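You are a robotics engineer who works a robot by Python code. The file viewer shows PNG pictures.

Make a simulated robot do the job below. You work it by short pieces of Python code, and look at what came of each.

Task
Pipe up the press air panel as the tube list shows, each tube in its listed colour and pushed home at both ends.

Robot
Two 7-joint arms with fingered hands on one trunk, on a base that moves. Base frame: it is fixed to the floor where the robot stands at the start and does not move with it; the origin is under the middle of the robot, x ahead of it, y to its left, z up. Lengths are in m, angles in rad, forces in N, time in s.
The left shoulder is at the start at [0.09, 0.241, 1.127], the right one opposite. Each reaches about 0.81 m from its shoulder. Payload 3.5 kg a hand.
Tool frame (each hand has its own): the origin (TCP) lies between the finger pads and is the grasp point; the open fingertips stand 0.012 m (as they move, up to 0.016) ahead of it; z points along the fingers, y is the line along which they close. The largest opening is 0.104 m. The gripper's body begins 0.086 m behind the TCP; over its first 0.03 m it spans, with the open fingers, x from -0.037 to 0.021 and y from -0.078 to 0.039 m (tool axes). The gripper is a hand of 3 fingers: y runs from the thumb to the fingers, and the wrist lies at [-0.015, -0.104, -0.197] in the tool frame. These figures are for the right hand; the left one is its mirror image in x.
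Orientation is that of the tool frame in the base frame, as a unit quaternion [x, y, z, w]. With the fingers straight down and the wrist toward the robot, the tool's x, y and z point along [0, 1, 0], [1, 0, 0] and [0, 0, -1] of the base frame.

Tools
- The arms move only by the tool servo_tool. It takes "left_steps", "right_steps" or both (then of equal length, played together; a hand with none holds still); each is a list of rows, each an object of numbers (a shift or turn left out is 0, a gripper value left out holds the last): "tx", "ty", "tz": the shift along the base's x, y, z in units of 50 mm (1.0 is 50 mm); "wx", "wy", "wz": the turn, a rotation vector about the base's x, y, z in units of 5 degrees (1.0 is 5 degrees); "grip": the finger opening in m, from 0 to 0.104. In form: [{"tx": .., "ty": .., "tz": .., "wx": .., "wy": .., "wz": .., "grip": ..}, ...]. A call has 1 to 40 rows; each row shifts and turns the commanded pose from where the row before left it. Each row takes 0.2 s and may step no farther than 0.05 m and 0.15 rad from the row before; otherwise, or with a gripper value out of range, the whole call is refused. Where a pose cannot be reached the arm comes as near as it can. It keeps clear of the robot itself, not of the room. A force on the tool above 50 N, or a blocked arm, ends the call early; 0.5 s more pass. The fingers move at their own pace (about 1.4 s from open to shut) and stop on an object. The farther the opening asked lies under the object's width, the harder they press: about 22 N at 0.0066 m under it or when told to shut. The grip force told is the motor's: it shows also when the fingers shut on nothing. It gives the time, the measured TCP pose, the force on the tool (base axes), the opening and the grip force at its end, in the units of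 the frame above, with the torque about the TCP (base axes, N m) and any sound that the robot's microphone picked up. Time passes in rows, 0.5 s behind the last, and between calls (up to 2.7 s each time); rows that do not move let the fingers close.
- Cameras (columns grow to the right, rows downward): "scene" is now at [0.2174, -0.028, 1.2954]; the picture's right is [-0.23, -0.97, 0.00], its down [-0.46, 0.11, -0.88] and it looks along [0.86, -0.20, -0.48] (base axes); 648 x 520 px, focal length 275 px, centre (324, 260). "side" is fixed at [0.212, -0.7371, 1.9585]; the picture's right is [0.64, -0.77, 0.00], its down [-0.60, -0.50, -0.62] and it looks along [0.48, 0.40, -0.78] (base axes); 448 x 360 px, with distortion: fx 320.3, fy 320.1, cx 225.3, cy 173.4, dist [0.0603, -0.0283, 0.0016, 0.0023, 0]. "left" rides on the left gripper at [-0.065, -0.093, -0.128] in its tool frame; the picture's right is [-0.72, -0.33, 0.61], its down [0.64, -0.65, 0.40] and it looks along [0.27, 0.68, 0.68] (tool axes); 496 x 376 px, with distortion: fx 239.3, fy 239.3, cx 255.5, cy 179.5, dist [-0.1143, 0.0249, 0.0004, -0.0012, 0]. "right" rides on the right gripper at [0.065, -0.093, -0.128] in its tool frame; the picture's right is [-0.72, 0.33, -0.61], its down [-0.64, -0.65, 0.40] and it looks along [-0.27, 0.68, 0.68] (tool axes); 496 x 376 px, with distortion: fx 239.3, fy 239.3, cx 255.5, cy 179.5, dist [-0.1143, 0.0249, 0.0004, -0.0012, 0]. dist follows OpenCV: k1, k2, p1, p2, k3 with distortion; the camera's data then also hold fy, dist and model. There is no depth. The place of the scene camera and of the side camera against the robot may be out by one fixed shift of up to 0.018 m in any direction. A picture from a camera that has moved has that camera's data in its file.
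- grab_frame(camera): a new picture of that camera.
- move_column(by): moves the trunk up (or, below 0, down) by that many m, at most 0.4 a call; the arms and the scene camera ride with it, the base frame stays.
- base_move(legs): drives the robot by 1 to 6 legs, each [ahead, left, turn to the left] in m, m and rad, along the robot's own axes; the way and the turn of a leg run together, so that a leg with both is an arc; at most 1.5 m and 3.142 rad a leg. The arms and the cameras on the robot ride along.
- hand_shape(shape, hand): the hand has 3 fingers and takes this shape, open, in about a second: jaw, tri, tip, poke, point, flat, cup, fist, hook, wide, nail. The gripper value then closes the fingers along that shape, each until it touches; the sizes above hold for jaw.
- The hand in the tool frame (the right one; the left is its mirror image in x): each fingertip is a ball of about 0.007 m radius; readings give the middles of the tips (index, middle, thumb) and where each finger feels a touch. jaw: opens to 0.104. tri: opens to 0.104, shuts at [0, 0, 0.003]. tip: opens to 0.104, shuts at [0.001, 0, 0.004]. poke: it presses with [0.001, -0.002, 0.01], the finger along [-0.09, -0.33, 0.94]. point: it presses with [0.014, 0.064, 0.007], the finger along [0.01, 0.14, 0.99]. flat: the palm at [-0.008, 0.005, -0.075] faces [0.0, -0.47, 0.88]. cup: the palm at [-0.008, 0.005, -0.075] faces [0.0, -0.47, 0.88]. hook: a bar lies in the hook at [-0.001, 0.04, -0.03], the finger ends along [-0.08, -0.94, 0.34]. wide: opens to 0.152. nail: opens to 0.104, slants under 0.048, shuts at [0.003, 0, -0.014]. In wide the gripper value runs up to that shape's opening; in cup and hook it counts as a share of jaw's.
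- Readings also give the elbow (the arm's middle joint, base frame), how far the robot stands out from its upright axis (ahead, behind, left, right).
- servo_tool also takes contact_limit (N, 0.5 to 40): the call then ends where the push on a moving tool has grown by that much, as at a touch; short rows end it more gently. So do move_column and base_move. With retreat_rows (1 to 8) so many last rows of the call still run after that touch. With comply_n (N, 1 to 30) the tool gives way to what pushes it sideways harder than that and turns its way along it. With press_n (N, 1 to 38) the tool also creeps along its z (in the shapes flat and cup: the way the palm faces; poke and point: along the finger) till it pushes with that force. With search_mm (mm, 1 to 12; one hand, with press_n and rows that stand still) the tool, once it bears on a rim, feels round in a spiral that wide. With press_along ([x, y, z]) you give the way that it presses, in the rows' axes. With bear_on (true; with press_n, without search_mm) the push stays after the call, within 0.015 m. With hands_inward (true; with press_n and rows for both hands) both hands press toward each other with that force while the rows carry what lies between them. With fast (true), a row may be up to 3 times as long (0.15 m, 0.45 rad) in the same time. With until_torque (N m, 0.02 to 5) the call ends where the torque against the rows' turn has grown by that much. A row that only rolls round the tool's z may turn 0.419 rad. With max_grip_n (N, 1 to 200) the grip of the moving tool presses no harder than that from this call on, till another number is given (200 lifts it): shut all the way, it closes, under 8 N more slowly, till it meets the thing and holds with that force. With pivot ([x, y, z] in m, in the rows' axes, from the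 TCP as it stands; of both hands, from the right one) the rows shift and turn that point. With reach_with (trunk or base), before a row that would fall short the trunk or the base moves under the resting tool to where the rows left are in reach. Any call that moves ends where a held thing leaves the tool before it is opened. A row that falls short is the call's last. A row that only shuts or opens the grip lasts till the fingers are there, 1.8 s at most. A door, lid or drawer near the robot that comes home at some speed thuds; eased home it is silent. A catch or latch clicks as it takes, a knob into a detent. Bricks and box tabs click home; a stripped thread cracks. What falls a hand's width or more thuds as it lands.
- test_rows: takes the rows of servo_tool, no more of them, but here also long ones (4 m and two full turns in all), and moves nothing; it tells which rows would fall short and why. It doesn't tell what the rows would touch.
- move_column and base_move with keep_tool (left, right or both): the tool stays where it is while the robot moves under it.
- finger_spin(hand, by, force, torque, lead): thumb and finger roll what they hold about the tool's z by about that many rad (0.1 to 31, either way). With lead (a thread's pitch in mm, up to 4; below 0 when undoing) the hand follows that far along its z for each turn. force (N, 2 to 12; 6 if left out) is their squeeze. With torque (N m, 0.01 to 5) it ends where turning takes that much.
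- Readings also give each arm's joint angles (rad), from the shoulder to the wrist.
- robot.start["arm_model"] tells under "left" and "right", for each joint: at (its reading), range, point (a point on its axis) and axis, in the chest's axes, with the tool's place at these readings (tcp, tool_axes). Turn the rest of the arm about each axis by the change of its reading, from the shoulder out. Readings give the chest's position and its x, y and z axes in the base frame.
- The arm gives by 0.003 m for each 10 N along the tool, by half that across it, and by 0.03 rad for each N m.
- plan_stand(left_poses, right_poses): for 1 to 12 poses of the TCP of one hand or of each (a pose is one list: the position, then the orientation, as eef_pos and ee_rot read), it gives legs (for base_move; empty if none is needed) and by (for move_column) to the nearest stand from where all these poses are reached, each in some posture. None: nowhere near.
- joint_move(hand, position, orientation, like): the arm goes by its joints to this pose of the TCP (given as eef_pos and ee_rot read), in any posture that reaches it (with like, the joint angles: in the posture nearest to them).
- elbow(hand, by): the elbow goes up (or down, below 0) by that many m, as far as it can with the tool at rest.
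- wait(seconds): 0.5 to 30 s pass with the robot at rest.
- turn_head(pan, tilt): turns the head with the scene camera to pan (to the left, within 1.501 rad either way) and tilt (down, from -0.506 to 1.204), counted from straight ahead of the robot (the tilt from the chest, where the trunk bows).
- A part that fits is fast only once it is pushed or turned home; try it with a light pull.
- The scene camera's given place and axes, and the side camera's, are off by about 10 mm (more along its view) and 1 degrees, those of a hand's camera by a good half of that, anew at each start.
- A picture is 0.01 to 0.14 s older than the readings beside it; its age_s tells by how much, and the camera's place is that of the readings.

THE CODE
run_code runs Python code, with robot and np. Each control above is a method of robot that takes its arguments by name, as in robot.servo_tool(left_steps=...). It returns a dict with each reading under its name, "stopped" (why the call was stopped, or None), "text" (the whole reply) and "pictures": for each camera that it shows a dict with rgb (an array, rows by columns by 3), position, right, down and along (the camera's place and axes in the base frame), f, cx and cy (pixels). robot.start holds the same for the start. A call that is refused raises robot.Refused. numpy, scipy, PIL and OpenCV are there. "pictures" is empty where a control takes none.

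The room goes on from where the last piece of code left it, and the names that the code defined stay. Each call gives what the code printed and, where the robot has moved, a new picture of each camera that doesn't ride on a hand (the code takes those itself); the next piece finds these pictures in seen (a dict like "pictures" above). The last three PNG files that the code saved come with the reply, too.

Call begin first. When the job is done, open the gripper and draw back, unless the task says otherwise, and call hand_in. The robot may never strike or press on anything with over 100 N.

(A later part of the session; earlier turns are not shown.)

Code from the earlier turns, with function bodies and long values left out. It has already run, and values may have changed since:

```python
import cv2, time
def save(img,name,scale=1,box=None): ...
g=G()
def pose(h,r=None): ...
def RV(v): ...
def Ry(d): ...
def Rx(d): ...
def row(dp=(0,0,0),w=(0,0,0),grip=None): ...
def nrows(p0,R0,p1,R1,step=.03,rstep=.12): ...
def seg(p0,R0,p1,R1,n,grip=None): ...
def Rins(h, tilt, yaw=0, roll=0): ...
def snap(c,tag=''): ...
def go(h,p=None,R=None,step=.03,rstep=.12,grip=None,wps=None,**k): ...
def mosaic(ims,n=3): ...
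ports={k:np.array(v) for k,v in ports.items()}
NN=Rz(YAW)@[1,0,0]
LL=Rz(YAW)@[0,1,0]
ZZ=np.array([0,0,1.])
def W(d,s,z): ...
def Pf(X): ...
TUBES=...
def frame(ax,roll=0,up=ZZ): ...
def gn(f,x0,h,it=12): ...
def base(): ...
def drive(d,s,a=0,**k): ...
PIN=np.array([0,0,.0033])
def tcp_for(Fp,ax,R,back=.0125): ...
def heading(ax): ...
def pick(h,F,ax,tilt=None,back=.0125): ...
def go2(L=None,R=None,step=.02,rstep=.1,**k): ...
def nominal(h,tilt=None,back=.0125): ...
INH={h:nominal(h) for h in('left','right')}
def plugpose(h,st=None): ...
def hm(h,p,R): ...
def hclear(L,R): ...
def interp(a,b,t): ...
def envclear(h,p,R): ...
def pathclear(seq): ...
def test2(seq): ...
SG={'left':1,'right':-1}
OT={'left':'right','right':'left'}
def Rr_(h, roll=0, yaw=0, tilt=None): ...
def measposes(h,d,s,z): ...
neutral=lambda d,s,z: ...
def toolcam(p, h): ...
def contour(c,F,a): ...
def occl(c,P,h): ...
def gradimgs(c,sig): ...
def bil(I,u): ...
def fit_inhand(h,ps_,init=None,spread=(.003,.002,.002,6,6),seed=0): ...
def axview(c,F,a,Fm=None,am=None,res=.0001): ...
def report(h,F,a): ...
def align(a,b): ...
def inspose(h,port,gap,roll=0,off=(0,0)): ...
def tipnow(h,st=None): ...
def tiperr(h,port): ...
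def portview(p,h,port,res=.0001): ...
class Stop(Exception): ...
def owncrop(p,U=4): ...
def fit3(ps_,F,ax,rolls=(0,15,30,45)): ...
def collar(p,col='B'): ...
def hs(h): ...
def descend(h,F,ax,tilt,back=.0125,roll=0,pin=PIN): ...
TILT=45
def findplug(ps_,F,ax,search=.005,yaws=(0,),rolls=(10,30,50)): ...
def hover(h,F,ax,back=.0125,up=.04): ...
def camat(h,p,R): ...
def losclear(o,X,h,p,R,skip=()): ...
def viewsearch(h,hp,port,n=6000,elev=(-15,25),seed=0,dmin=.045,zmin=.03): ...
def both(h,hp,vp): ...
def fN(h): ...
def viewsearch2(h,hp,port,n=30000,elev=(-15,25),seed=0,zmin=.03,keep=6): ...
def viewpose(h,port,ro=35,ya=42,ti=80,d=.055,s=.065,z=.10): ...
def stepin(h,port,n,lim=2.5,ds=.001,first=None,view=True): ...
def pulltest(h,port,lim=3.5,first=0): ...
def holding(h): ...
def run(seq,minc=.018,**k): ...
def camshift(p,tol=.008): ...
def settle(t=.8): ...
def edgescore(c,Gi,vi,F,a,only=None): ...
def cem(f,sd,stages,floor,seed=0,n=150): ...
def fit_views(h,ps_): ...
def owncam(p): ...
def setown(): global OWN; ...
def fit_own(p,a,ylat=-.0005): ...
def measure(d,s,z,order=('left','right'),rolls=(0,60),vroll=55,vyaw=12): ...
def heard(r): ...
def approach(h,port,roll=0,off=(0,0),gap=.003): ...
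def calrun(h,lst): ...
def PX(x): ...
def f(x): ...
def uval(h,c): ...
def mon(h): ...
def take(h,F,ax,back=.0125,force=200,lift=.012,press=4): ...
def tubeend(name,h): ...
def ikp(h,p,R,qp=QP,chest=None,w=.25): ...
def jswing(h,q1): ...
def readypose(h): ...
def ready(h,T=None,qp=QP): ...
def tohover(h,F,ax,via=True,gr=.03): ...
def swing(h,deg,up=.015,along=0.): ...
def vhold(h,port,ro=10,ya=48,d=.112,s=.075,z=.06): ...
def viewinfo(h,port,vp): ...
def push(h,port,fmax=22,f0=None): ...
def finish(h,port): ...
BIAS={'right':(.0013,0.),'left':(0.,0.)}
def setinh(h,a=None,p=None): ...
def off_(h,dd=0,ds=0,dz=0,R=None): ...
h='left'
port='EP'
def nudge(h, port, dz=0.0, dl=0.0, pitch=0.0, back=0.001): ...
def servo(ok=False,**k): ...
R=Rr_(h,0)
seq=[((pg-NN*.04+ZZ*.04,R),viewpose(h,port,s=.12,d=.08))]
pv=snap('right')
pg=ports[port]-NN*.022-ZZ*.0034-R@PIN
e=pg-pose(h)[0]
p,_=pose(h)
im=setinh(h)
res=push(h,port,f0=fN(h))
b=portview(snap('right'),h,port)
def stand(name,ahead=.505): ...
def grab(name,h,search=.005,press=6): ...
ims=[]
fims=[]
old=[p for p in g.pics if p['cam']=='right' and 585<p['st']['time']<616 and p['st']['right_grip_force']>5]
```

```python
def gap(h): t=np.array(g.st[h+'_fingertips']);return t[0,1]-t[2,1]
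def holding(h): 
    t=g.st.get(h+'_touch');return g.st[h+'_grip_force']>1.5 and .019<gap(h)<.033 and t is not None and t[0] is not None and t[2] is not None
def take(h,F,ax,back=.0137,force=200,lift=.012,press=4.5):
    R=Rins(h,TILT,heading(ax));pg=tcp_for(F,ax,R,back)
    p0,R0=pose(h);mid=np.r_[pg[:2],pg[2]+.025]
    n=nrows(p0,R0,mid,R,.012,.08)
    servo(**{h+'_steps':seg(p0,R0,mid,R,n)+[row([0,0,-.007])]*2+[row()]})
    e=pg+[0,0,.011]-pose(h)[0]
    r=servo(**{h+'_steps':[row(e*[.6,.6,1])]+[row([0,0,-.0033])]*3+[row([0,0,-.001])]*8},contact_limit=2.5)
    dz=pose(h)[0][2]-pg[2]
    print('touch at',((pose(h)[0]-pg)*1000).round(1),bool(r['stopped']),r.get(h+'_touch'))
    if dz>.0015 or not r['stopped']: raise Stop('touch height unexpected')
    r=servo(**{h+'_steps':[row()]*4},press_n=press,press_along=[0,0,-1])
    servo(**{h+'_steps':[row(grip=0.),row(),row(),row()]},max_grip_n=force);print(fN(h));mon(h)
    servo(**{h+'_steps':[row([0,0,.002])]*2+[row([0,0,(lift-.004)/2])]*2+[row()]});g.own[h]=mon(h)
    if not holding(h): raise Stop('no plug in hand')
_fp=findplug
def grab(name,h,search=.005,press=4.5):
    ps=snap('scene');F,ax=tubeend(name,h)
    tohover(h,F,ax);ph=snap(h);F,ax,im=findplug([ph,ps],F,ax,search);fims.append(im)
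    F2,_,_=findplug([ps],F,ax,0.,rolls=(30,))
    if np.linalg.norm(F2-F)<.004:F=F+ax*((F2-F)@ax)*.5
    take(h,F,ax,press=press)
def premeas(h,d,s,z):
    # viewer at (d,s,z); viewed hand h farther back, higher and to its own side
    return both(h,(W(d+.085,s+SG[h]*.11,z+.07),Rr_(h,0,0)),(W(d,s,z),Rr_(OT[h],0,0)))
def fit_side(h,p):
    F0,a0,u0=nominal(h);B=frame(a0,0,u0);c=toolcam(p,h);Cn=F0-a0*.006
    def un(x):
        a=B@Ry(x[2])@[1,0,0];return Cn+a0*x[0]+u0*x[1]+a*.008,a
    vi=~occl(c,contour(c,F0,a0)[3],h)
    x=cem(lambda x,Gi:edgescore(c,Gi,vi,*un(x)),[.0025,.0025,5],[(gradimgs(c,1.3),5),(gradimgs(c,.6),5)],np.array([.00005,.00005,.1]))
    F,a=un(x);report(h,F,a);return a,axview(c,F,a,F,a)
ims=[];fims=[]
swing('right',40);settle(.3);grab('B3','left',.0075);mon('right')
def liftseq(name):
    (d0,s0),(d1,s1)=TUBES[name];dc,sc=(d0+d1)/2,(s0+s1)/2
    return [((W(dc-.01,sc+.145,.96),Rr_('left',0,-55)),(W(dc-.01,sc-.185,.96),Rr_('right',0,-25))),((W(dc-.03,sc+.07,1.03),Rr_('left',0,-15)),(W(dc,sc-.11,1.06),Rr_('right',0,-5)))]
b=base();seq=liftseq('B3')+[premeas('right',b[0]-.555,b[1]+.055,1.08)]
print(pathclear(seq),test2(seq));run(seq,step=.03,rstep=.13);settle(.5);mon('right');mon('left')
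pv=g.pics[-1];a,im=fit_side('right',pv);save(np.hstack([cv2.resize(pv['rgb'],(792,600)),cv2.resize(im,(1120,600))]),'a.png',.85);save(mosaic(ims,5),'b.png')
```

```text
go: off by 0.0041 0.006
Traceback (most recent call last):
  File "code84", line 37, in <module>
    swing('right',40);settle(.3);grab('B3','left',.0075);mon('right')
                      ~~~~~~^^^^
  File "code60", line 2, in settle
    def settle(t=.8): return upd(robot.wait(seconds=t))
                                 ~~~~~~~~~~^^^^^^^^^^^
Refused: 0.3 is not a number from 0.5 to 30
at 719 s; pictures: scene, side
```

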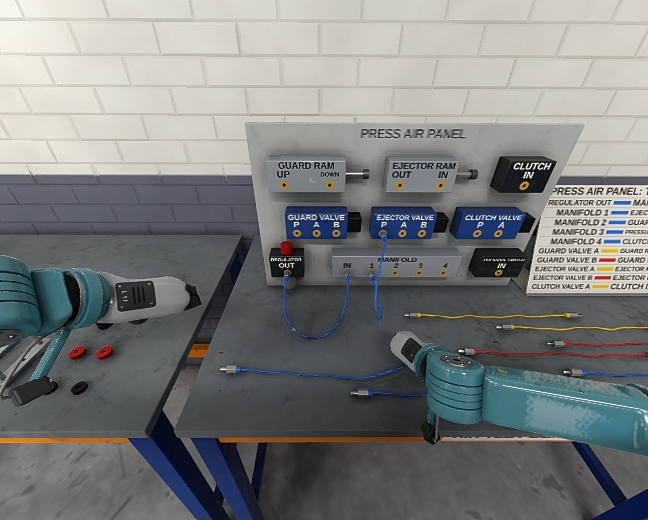

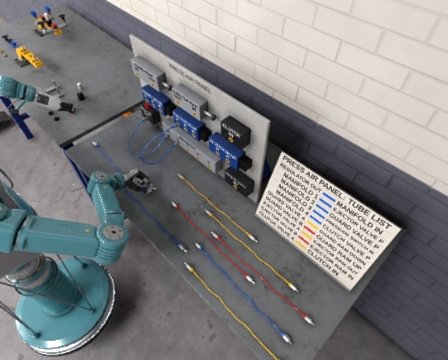

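```python
grab('B3','left',.0075);mon('right')
def liftseq(name):
    (d0,s0),(d1,s1)=TUBES[name];dc,sc=(d0+d1)/2,(s0+s1)/2
    return [((W(dc-.01,sc+.145,.96),Rr_('left',0,-55)),(W(dc-.01,sc-.185,.96),Rr_('right',0,-25))),((W(dc-.03,sc+.07,1.03),Rr_('left',0,-15)),(W(dc,sc-.11,1.06),Rr_('right',0,-5)))]
b=base();seq=liftseq('B3')+[premeas('right',b[0]-.56,b[1]+.055,1.06)]
print(pathclear(seq),test2(seq))
for s_ in seq:run([s_],step=.03,rstep=.13);mon('right');mon('left')
settle(.5);pv=snap('left');a,im=fit_side('right',pv);save(np.hstack([cv2.resize(pv['rgb'],(792,600)),cv2.resize(im,(1120,600))]),'a.png',.85);save(mosaic(ims,5),'b.png')
```

```text
plug [array([0.2442, 0.38  ]), array([0.2415, 0.3802])] yaw 89.4 roll 35 e 13.8
plug [array([0.2415, 0.3799])] yaw 88.2 roll 1 e 16.6
touch at [-0.6 -1.4 -1.3] True [None, None, [-0.0027, -0.0262, 0.012]]
[-0.4 -0.   4.7]
   left t 728.3 collar [269.77 217.16] u 270.7 gf 21.9 w 0.0174
   left t 729.4 collar [272.89 216.55] u 274.1 gf 9.9 w 0.0176
   right t 729.4 collar [249.89 212.39] u 248.8 gf 10.1 w 0.0062
[[0.126 0.201 0.007 0.33 ]
 [0.079 0.203 0.086 0.185]
 [0.046 0.181 0.156 0.156]] every row is in reach
left  (10 rows)
   right t 731.2 collar [249.59 212.44] u 248.5 gf 10.2 w 0.0062
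   left t 731.2 collar [271.03 215.54] u 272.8 gf 9.9 w 0.0157
   right t 733.2 collar [249.24 212.3 ] u 248.1 gf 10.0 w 0.0062
   left t 733.2 collar [271.07 216.33] u 272.4 gf 10.1 w 0.0156
   right t 734.7 collar [249.9  212.03] u 248.6 gf 10.4 w 0.0066
   left t 734.7 collar [272.82 215.56] u 274.5 gf 9.8 w 0.0157
right tip vs nominal (fwd,left,up) mm [3.4 0.  2.1] yaw 0.0 pitch up -0.8
at 735 s; pictures: scene, side, a.png, b.png
```

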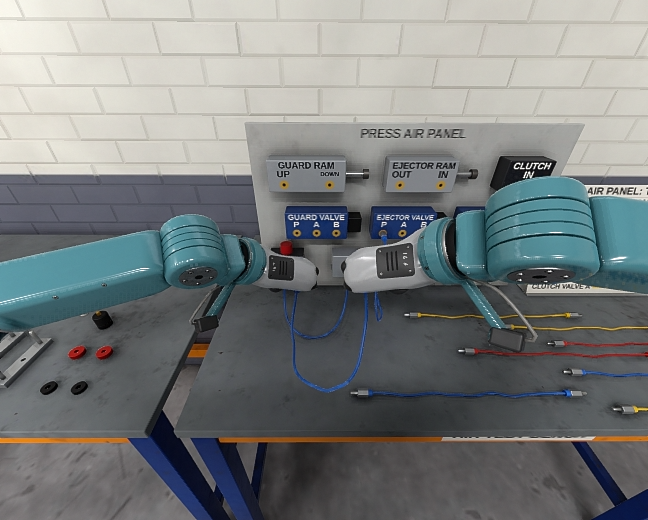

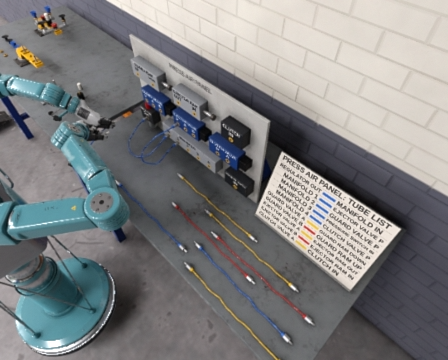

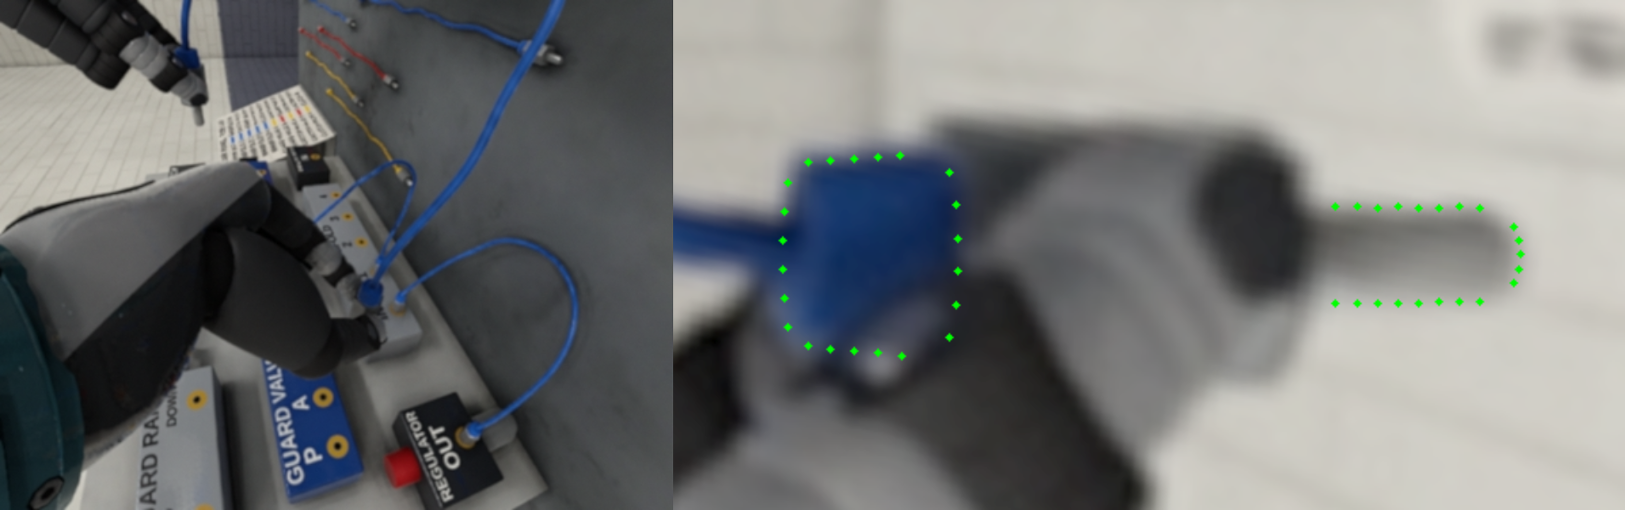

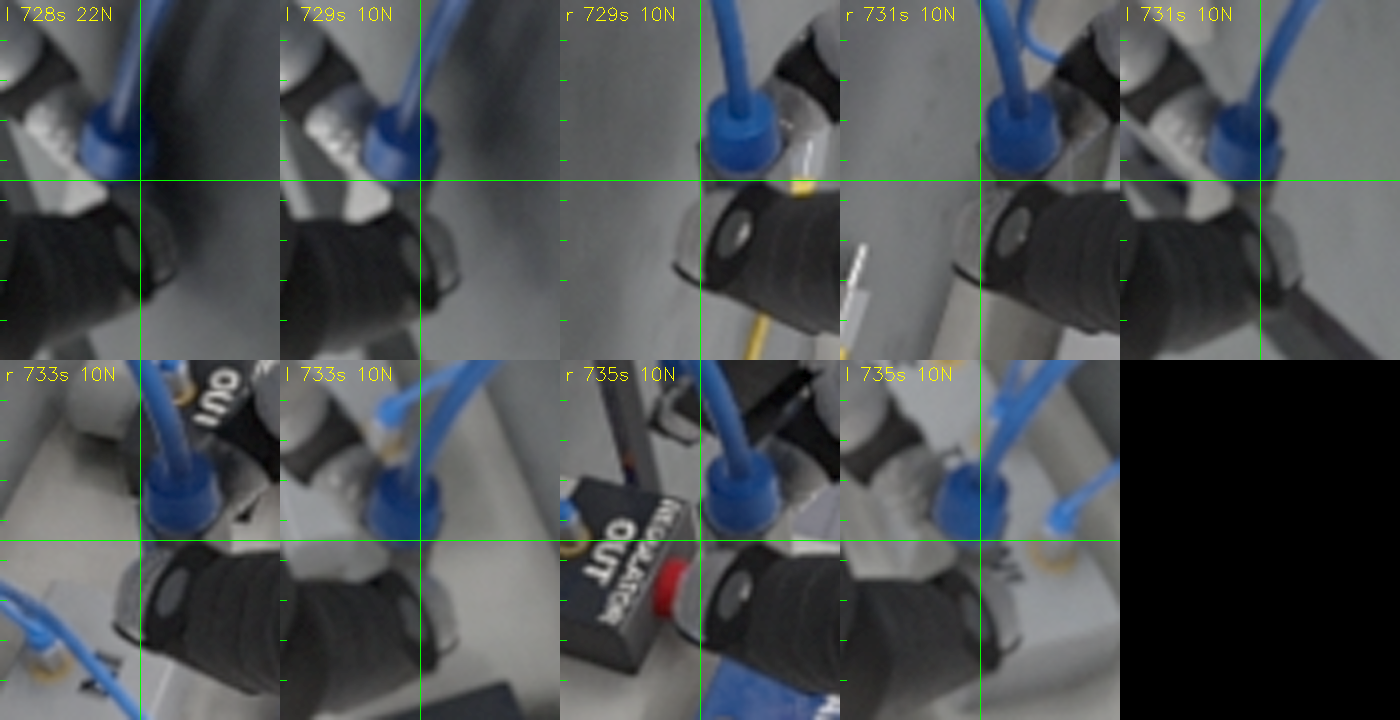

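```python
AX={'right':a};ims=[]
b=base();seq=[((W(b[0]-.52,b[1]+.08,1.09),Rr_('left',0,0)),(W(b[0]-.52,b[1]-.08,1.09),Rr_('right',0,0))),premeas('left',b[0]-.56,b[1]-.055,1.06)]
run(seq,step=.03,rstep=.13);settle(.5);pv=snap('right');AX['left'],im=fit_side('left',pv);im2=setinh('left',AX['left'],mon('left'))
def predrive(T,d,s):
    b=base();sh=W(b[0],b[1],0)-W(d,s,0);return tuple((t[0]+sh,t[1]) for t in T)
run([predrive(((W(.13,.22,1.10),Rr_('left',0,0)),(W(.19,.04,1.08),Rr_('right',0,0))),.66,.11)],step=.03,rstep=.13);drive(.66,.11)
h='left';port='GP'
seq=[(inspose(h,port,.016),(W(.16,.06,1.10),Rr_('right',0,0)))];print(pathclear(seq),test2(seq+[(inspose(h,port,-.025),None)]));run(seq,step=.03,rstep=.13)
im3=setinh(h,AX[h],mon(h));approach(h,port,gap=.003);mon('right')
save(np.hstack([im,im2,im3]),'a.png');save(mosaic(ims,4),'b.png');pv=g.pics[-1];save(portview(pv,h,port),'c.png')
```

```text
left tip vs nominal (fwd,left,up) mm [-1.2  0.   2.5] yaw 0.0 pitch up 5.7
   left t 738.4 collar [272.96 215.49] u 274.7 gf 10.2 w 0.0157
left tip vs nominal (fwd,left,up) mm [ 0.4 -0.5  2.1] yaw 0.0 pitch up 5.7
base [0.6563 0.1092 0.2461]
[[0.101 0.034 0.192 0.217]] every row is in reach
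left  (3 rows)
   left t 743.1 collar [267.62 218.62] u 267.8 gf 10.4 w 0.0146
left tip vs nominal (fwd,left,up) mm [ 0.9 -0.5  1.5] yaw 0.0 pitch up 5.7
approach err [ 0.4 -0.5  0.1] [0.4 0.5 0. ] [ 0.1 -0.2]
   right t 746.9 collar [248.37 211.61] u 246.8 gf 10.4 w 0.0062
at 747 s; pictures: scene, side, a.png, b.png, c.png
```

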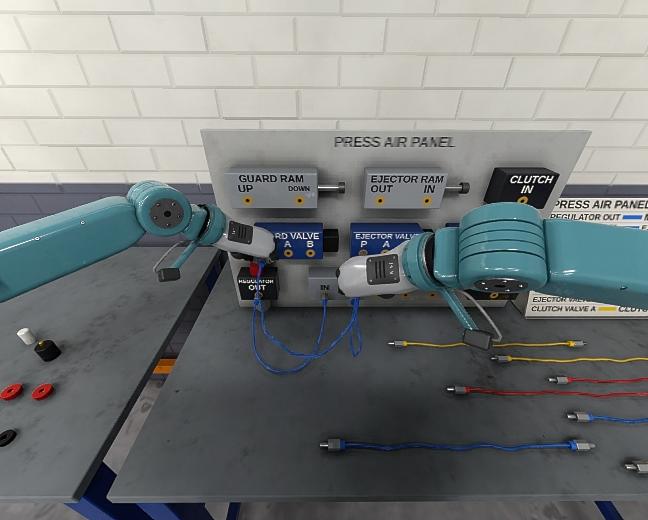

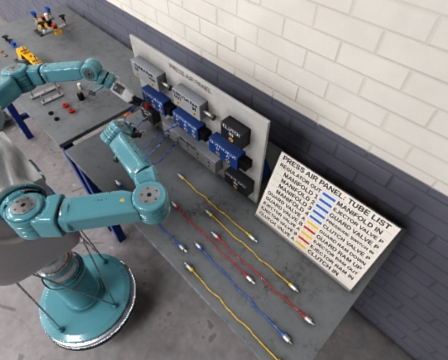

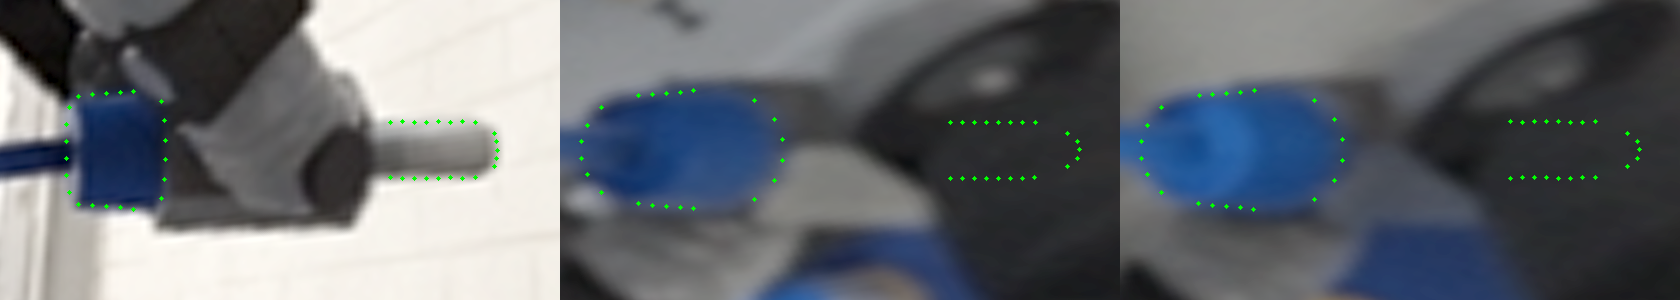

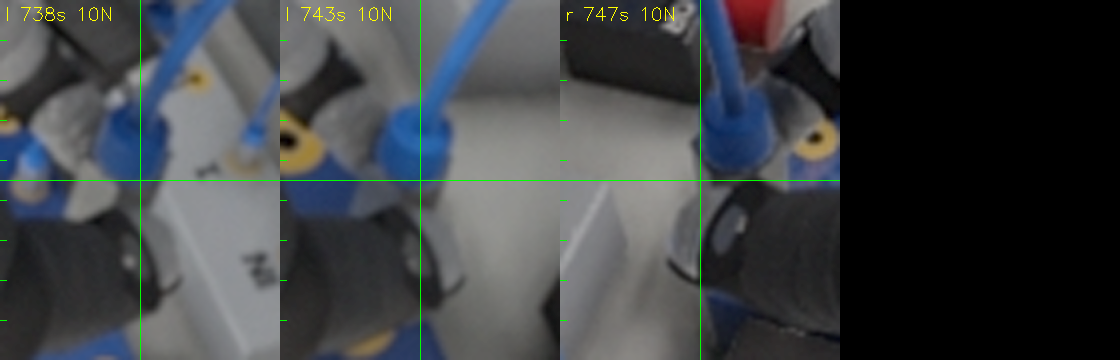

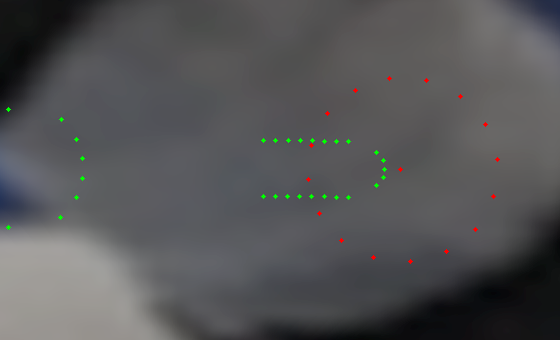

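```python
def push(h,port,fmax=24,f0=None):
    log=[];f=np.zeros(3) if f0 is None else f0;deps=[-tiperr(h,port)[0][0]]
    for i in range(22):
        dep=deps[-1]
        ds=.0018 if (dep<6 and f[0]<1.2) else .0012 if dep<4 else .0022
        lat=np.clip(.00045*np.sign(f[1])*max(abs(f[1])-.5,0),-.001,.001)
        ver=np.clip(.0004*np.sign(f[2])*max(abs(f[2])-.7,0),-.0008,.0008 if dep<4 else 0)-(.00025 if 5<dep<11 and f[2]>.3 else 0)
        r=servo(ok=True,**{h+'_steps':[row(NN*ds/2+LL*lat+ZZ*ver),row(NN*ds/2)]+[row()]*2});f=fN(h);e,_=tiperr(h,port);log.append((e,f));deps.append(-e[0]);print(' ',e,f,round(r[h+'_grip_force']),end=';')
        if any('snap' in x or 'click' in x for x in heard(r)):print();g.ins.append((h,port,log));return 'snap'
        if 'out of reach' in r['text']: return 'reach'
        if r['stopped'] or r.get(h+'_touch') is None: print(r['stopped']);return 'lost'
        if (f[0]>3.5 and max(deps)<1.5) or (f[0]>6.5 and max(deps)<4.5): print('\nRIM');return 'rim'
        if f[2]>5 or gap(h)<.0205: print('\nRIDING UP',gap(h));return 'slip'
        if f[0]>fmax or -e[0]>19: print('\nNO SNAP');return 'nosnap'
    return 'none'
servo(left_steps=[row(-ZZ*.0005)])
res=push(h,port);print(res)
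if res=='snap':print(finish(h,port))
mon('right')
```

```text
[-0.1 -1.4 -1.3] [ 0.2  0.3 -0.5] 10;  [ 0.2 -0.3  0. ] [-0.4  0.  -0. ] 10;  [-1.7 -0.2  0.2] [ 0.7 -0.2 -0.5] 10;  [-4.5 -0.4 -1.2] [ 2.7 -0.1 -0.2] 10;  [-7.1 -1.  -1.6] [ 1.6 -0.6 -1. ] 20;  [-8.7 -0.1 -0.1] [ 2.6  0.2 -0. ] 22;  [-9.9 -1.2  0.1] [ 2.9 -0.3 -0.4] 22;  [-11.8  -1.    0.2] [ 5.  -1.   0.2] 22;  [-12.8  -0.4   0.5] [ 7.2 -0.8  0.5] 23;  [-14.2  -1.6  -0. ] [ 9.5 -1.1  0.5] 22;  [-15.   -2.5  -0.8] [11.7 -0.5 -0.1] 22;SOUND: heard: snap
  [-18.7  -1.4   0.6] [ 9.4 -1.1 -0.2] 22;
snap
eased [-17.6  -1.4  -0.3] [ 1.7 -0.7  0.8]
pull [-16.8  -1.3  -1.5] [-0.4 -1.1  0.4]
pull [-17.1  -0.7  -1.5] [-2.6 -0.2  0.8]
True
   right t 764.6 collar [248.32 211.3 ] u 246.6 gf 9.9 w 0.0062
at 765 s; pictures: scene, side
```

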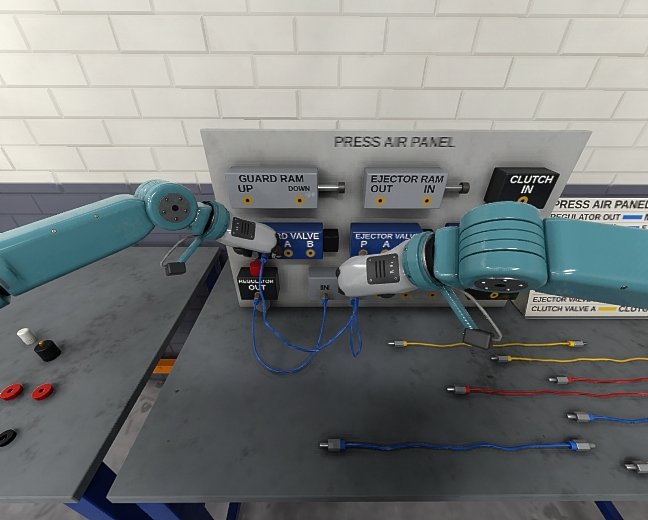

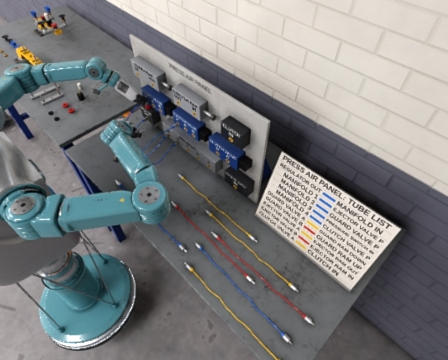

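```python
g.done['GP']='B3'
YL={'left':-.0015,'right':-.0005}
def setinh(h,a=None,p=None):
    p=p or snap(h);a=nominal(h)[1] if a is None else a
    F,im=fit_own(p,a,YL[h]);F=F+nominal(h)[2]*BIAS[h][1]+np.array([0,BIAS[h][0],0]);report(h,F,a);INH[h]=(F,a,nominal(h)[2]);return im
def collar_h(h):
    F,a,u=INH[h];return (F-a*.0246)@u
def track(h,k=.5):
    # share k of the collar's drop since the last fit is put down to pitching about the pinch
    c0=collar_h(h);a=INH[h][1];p=mon(h);setinh(h,a,p);dc=collar_h(h)-c0
    ang=np.clip(-dc*k/.012,-.1,.1);u=nominal(h)[2];a=a+u*ang;a/=np.linalg.norm(a);return setinh(h,a,p)
h='right';port='M2';ims=[]
run([(off_('left',.012,.002,.02),None)]);run([(off_('left',.04,0,.04),(W(.19,.02,1.15),Rr_('right',0,0)))],step=.03)
run([premeas('right',.105,.13,1.115)],step=.03);settle(.5);pv=snap('left');a,im=fit_side(h,pv);im2=setinh(h,a,mon(h))
seq=[((W(.14,.26,1.16),Rr_('left',0,0)),(W(.19,-.03,1.06),Rr_('right',0,0))),(None,(W(.12,-.035,.975),Rr_('right',0,0))),(None,inspose(h,port,.014))]
print(pathclear(seq),test2(seq+[(None,inspose(h,port,-.025))]));run(seq,step=.025,rstep=.13,contact_limit=None) if False else run(seq,step=.025,rstep=.13)
im3=track(h);print(fN(h));approach(h,port,gap=.003);print(fN(h));pv=snap('left');pr=mon(h)
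save(np.hstack([im,im2,im3]),'a.png');save(np.hstack([pv['rgb'],pr['rgb']]),'b.png',1.6)
```

```text
right tip vs nominal (fwd,left,up) mm [-0.2  0.  -0.5] yaw 0.0 pitch up 1.5
   right t 768.5 collar [237.25 215.55] u 237.7 gf 10.0 w 0.0078
right tip vs nominal (fwd,left,up) mm [-2.5  1.8  1.1] yaw 0.0 pitch up 1.5
[[0.045 0.094 0.186 0.311]
 [0.219 0.109 0.101 0.349]
 [0.247 0.029 0.071 0.365]] every row is in reach
left  (8 rows)
   right t 772.7 collar [249.52 212.96] u 248.7 gf 10.3 w 0.0078
right tip vs nominal (fwd,left,up) mm [-1.4  1.8  1.4] yaw 0.0 pitch up 1.5
right tip vs nominal (fwd,left,up) mm [-1.2  1.8  0.8] yaw 0.0 pitch up 0.7
[ 0.   0.2 -0.8]
approach err [ 0.6  0.7 -1.3] [0.2 0.4 0.3] [-0. -0.]
[ 0.5  0.4 -0.6]
   right t 776.0 collar [249.56 212.83] u 248.7 gf 9.8 w 0.0078
at 776 s; pictures: scene, side, a.png, b.png
```

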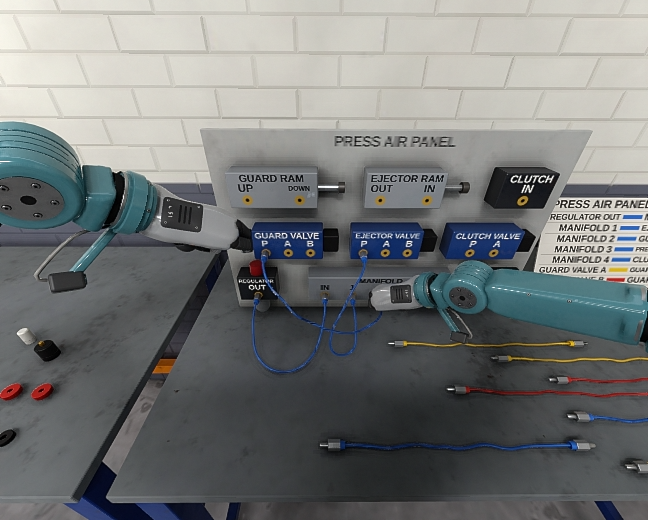

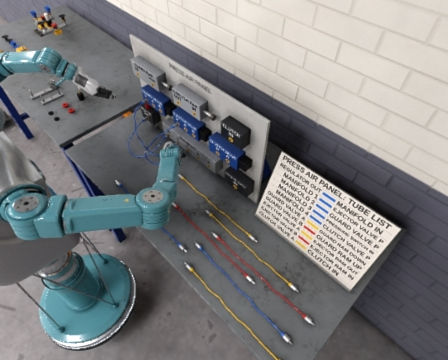

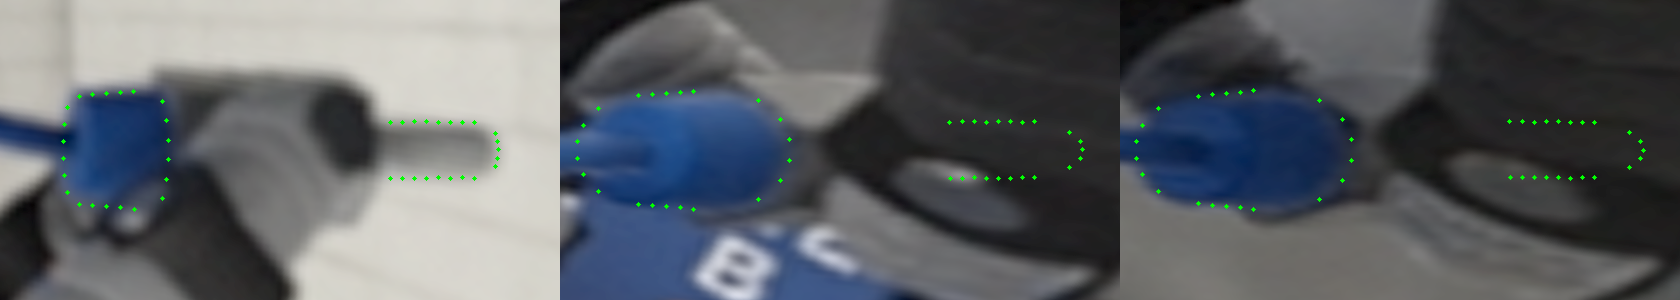

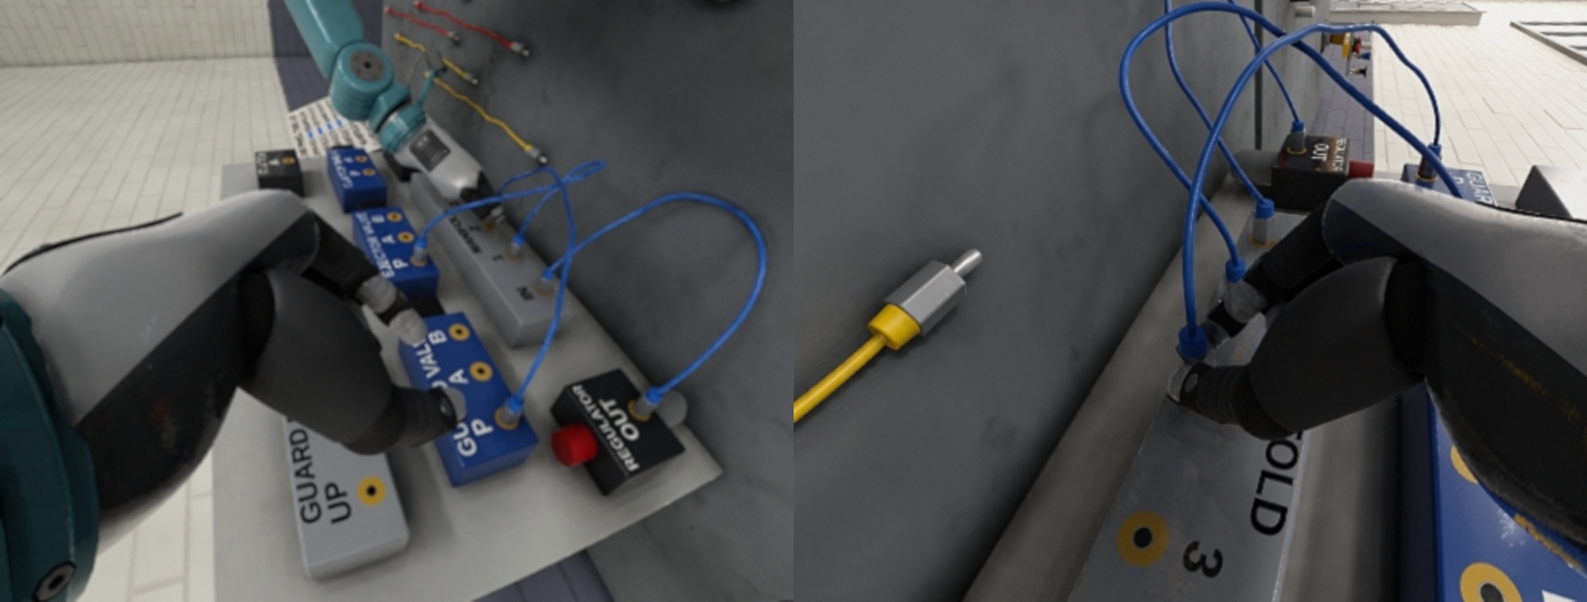

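```python
res=push(h,port);print(res)
if res=='snap':print(finish(h,port))
```

```text
[ 1.4 -0.4  1.8] [ 0.2  0.2 -0.4] 11;  [-0.3 -0.5  0.6] [ 0.9 -0.  -0.4] 10;  [-2.5  0.2  0.3] [ 2.4  0.1 -0.4] 22;  [-4.   1.1 -0.2] [ 4.6  0.2 -0.2] 22;  [-4.6  1.4  0.8] [ 3.9  0.  -0.4] 22;  [-6.5  1.6  1.9] [ 5.4 -0.3 -0.3] 22;  [-6.4  1.2  0.4] [ 9.  -0.3 -0.1] 22;  [-8.3  1.8 -0.4] [12.1 -0.9  0.4] 22;SOUND: heard: snap
  [-11.9   0.1   0.3] [ 9.5 -0.5 -0.2] 23;
snap
eased [-10.5  -1.   -0.1] [ 0.3 -0.6  0.4]
pull [-7.7 -1.7 -1.2] [-2.3 -2.5  0.4]
pull [-7.7 -1.3 -0.9] [-2.1 -2.2 -1.2]
pull [-9.9 -0.3 -1. ] [-4.7 -2.   0.2]
True
at 790 s; pictures: scene, side
```

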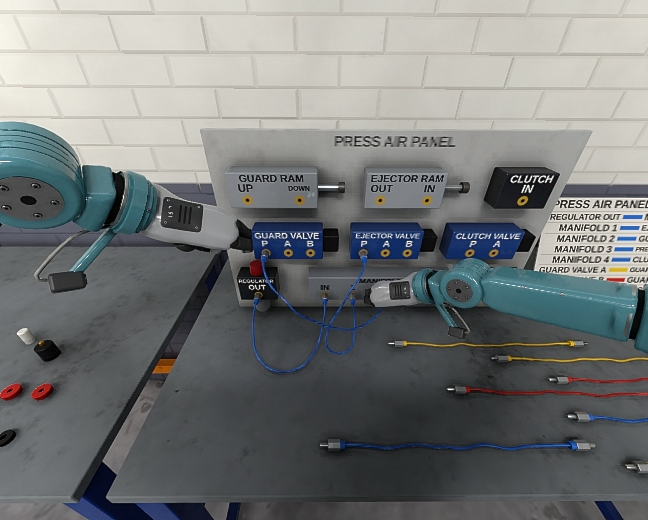

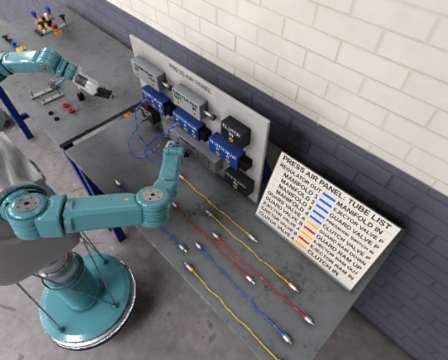

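```python
g.done['M2']='B3'
def retreat(h,roll=0,up=.05,back=.05):
    u=Rx(0)@ZZ;u=RV(NN*np.radians(-SG[h]*roll))@ZZ
    p,R=pose(h);r=servo(**{h+'_steps':[row(-NN*.004+u*.008)]*2+[row((-NN*(back-.008)+u*(up-.016))/3)]*3},contact_limit=5)
    if r['stopped']: raise Stop('snag on retreat')
retreat('right');run([(None,(W(.12,-.10,1.04),Rr_('right',20,25,60)))]);settle(.5);pv=snap('right');save(pv['rgb'],'c.png',1.6)
run([((W(.19,.30,1.15),Rr_('left',0,0)),(W(.19,-.12,1.13),Rr_('right',0,0)))],step=.035,rstep=.14)
drive(.80,.11);stand('B4');ready('left');ready('right')
ims=[];fims=[]
grab('B4','right');swing('right',40);settle(.5);grab('B4','left',.0075);mon('right')
save(np.hstack(fims),'a.png');save(mosaic(ims,5),'b.png')
```

```text
base [0.8026 0.1116 0.1888]
base [ 0.7999 -0.1065 -0.0403]
left [ 1.43  1.32 -1.34  2.33  0.9  -0.81 -0.25] 0.0 [0.2951 0.1962 0.3277 1.212 ]
[1.452, 1.314, -1.365, 2.325, 0.899, -0.803, -0.248]
right [ 1.43  1.31 -1.34  2.33  0.88 -0.82 -0.23] 0.0 [0.2951 0.1962 0.3776 1.2109]
[1.372, 1.307, -1.262, 2.335, 0.908, -0.836, -0.255]
plug [array([ 0.2975, -0.3225]), array([ 0.2957, -0.3241])] yaw -90.3 roll 36 e 8.9
plug [array([ 0.2955, -0.3241])] yaw -90.0 roll 38 e 10.9
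touch at [ 0.7  1.1 -1.2] True [None, None, [0.0049, -0.0256, 0.0117]]
[-0.2  0.3  4. ]
   right t 812.4 collar [249.83 217.98] u 251.6 gf 18.9 w 0.0077
   right t 813.7 collar [249.08 216.42] u 250.0 gf 10.0 w 0.0095
plug [array([0.2975, 0.107 ]), array([0.2944, 0.1084])] yaw 89.8 roll 31 e 14.4
plug [array([0.2948, 0.1084])] yaw 88.9 roll 41 e 15.0
touch at [-0.7 -1.  -1.1] True [[-0.0033, 0.0252, 0.013], None, [-0.003, -0.0259, 0.0126]]
[-0.9 -0.2  4.9]
   left t 824.6 collar [269.24 220.13] u 268.7 gf 22.1 w 0.0051
   left t 826.0 collar [268.57 219.3 ] u 268.4 gf 9.7 w 0.0079
   right t 826.0 collar [249.58 217.02] u 250.8 gf 10.0 w 0.0095
at 826 s; pictures: scene, side, c.png, a.png, b.png
```

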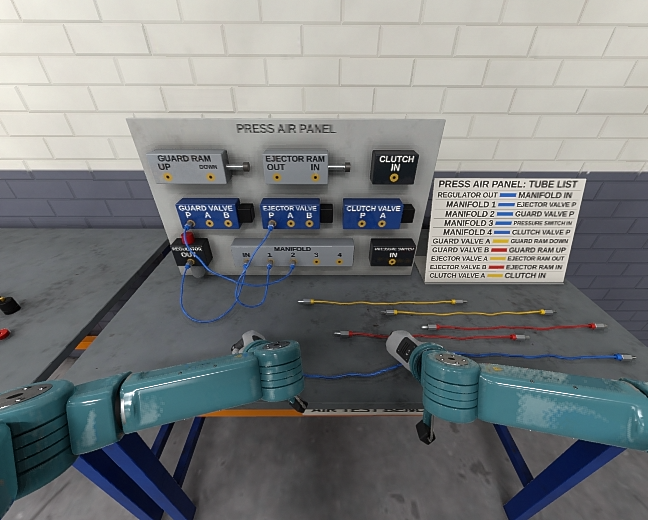

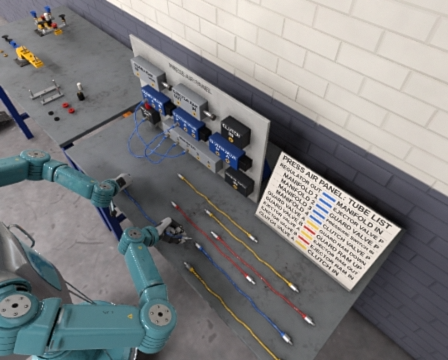

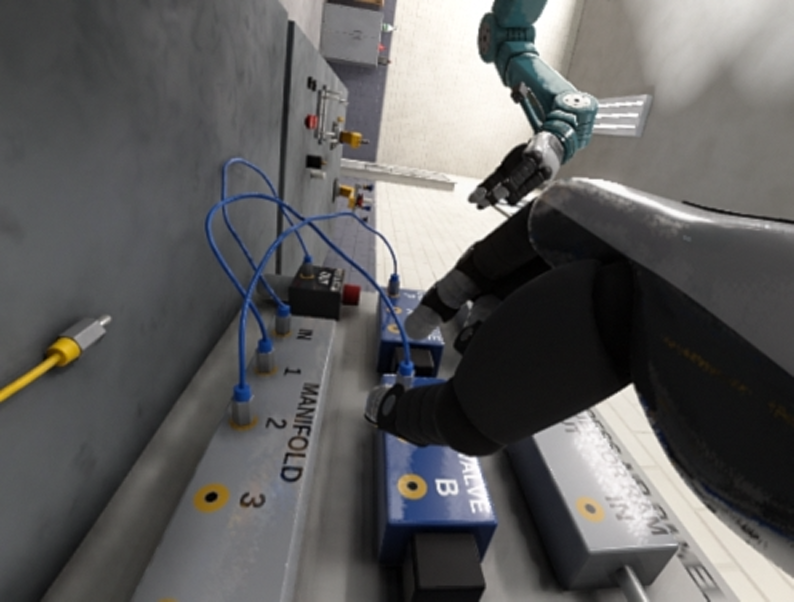

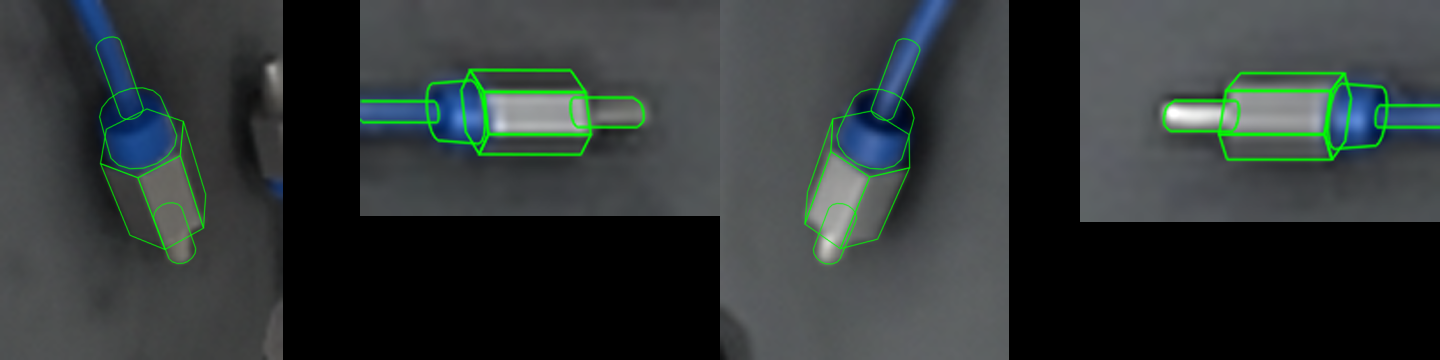

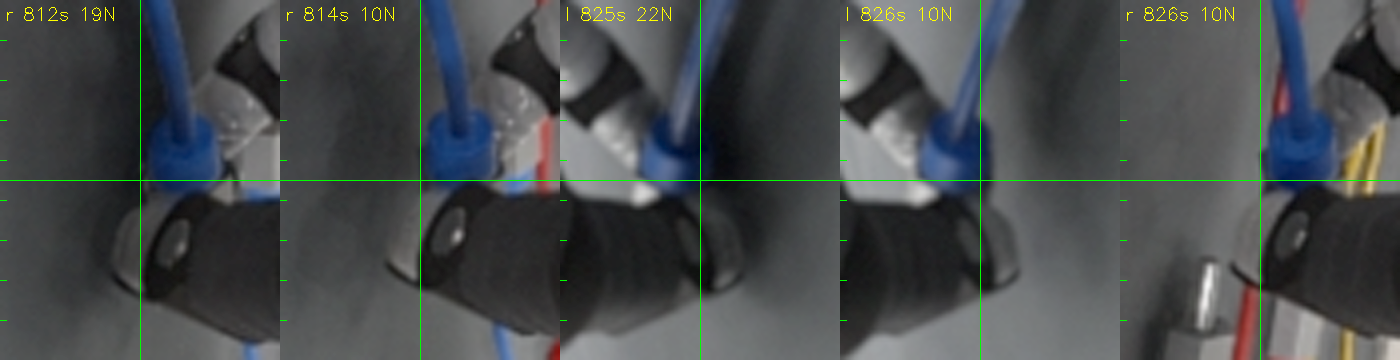

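```python
def sidemeas(h):
    settle(.5);pv=snap(OT[h]);a,im=fit_side(h,pv);im2=setinh(h,a,mon(h));mims.extend([im,im2])
def insert(h,port,roll=0,pre=(),other=None):
    seq=list(pre)+[both(h,inspose(h,port,.014,roll),other)]
    t=test2(seq+[both(h,inspose(h,port,-.03,roll),None)]);print(pathclear(seq),t)
    if not t.startswith('every'): raise Stop(t)
    run(seq,step=.025,rstep=.13);mims.append(track(h));approach(h,port,roll,gap=.003);print('F',fN(h))
    res=push(h,port);print(res)
    if res!='snap': raise Stop(res)
    ok=finish(h,port);print('pull ok',ok);g.done[port]=ok
def show():
    if mims:save(mosaic(mims,3),'a.png')
    if ims:save(mosaic(ims,6),'b.png')
ims=[];mims=[]
try:
    b=base();run(liftseq('B4')[:1]+[((W(.28,b[1]+.09,1.06),Rr_('left',0,-10)),(W(.27,b[1]-.10,1.03),Rr_('right',0,-5))),premeas('left',b[0]-.56,b[1]-.055,1.02)],step=.03,rstep=.13);sidemeas('left')
    run([predrive(((W(.14,-.10,1.05),Rr_('left',-10,0)),(W(.16,-.28,1.03),Rr_('right',0,0))),.66,-.19)],step=.03,rstep=.13);drive(.66,-.19)
    insert('left','M3',-17,pre=[((W(.09,-.095,.98),Rr_('left',-17,0)),(W(.12,-.28,1.0),Rr_('right',0,0)))])
    mon('right')
finally: show()
```

```text
left tip vs nominal (fwd,left,up) mm [ 0.3 -0.   1.1] yaw 0.0 pitch up 0.3
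   left t 830.9 collar [269.29 217.23] u 270.2 gf 9.5 w 0.0079
left tip vs nominal (fwd,left,up) mm [0.1 0.5 1.7] yaw 0.0 pitch up 0.3
base [ 0.658  -0.1902  0.3607]
[[0.082 0.079 0.103 0.188]
 [0.082 0.031 0.066 0.219]] every row is in reach
left  (5 rows)
   left t 836.3 collar [269.08 217.1 ] u 270.0 gf 9.8 w 0.0079
left tip vs nominal (fwd,left,up) mm [0.2 0.5 1.6] yaw 0.0 pitch up 0.3
left tip vs nominal (fwd,left,up) mm [0.1 0.5 1.8] yaw 0.0 pitch up 0.6
approach err [-1.3  1.  -0.3] [0.4 0.1 0.3] [-0.  -0.3]
F [-1.   0.4 -0.1]
  [1.9 0.2 1.2] [ 1.8 -0.1 -0. ] 10;  [ 1.2 -0.3  1.1] [ 3.7 -0.7 -0.3] 21;
RIM
rim
Traceback (most recent call last):
  File "code91", line 19, in <module>
    insert('left','M3',-17,pre=[((W(.09,-.095,.98),Rr_('left',-17,0)),(W(.12,-.28,1.0),Rr_('right',0,0)))])
    ~~~~~~^^^^^^^^^^^^^^^^^^^^^^^^^^^^^^^^^^^^^^^^^^^^^^^^^^^^^^^^^^^^^^^^^^^^^^^^^^^^^^^^^^^^^^^^^^^^^^^^^
  File "code91", line 10, in insert
    if res!='snap': raise Stop(res)
                    ^^^^^^^^^^^^^^^
Stop: rim
at 842 s; pictures: scene, side, a.png, b.png
```

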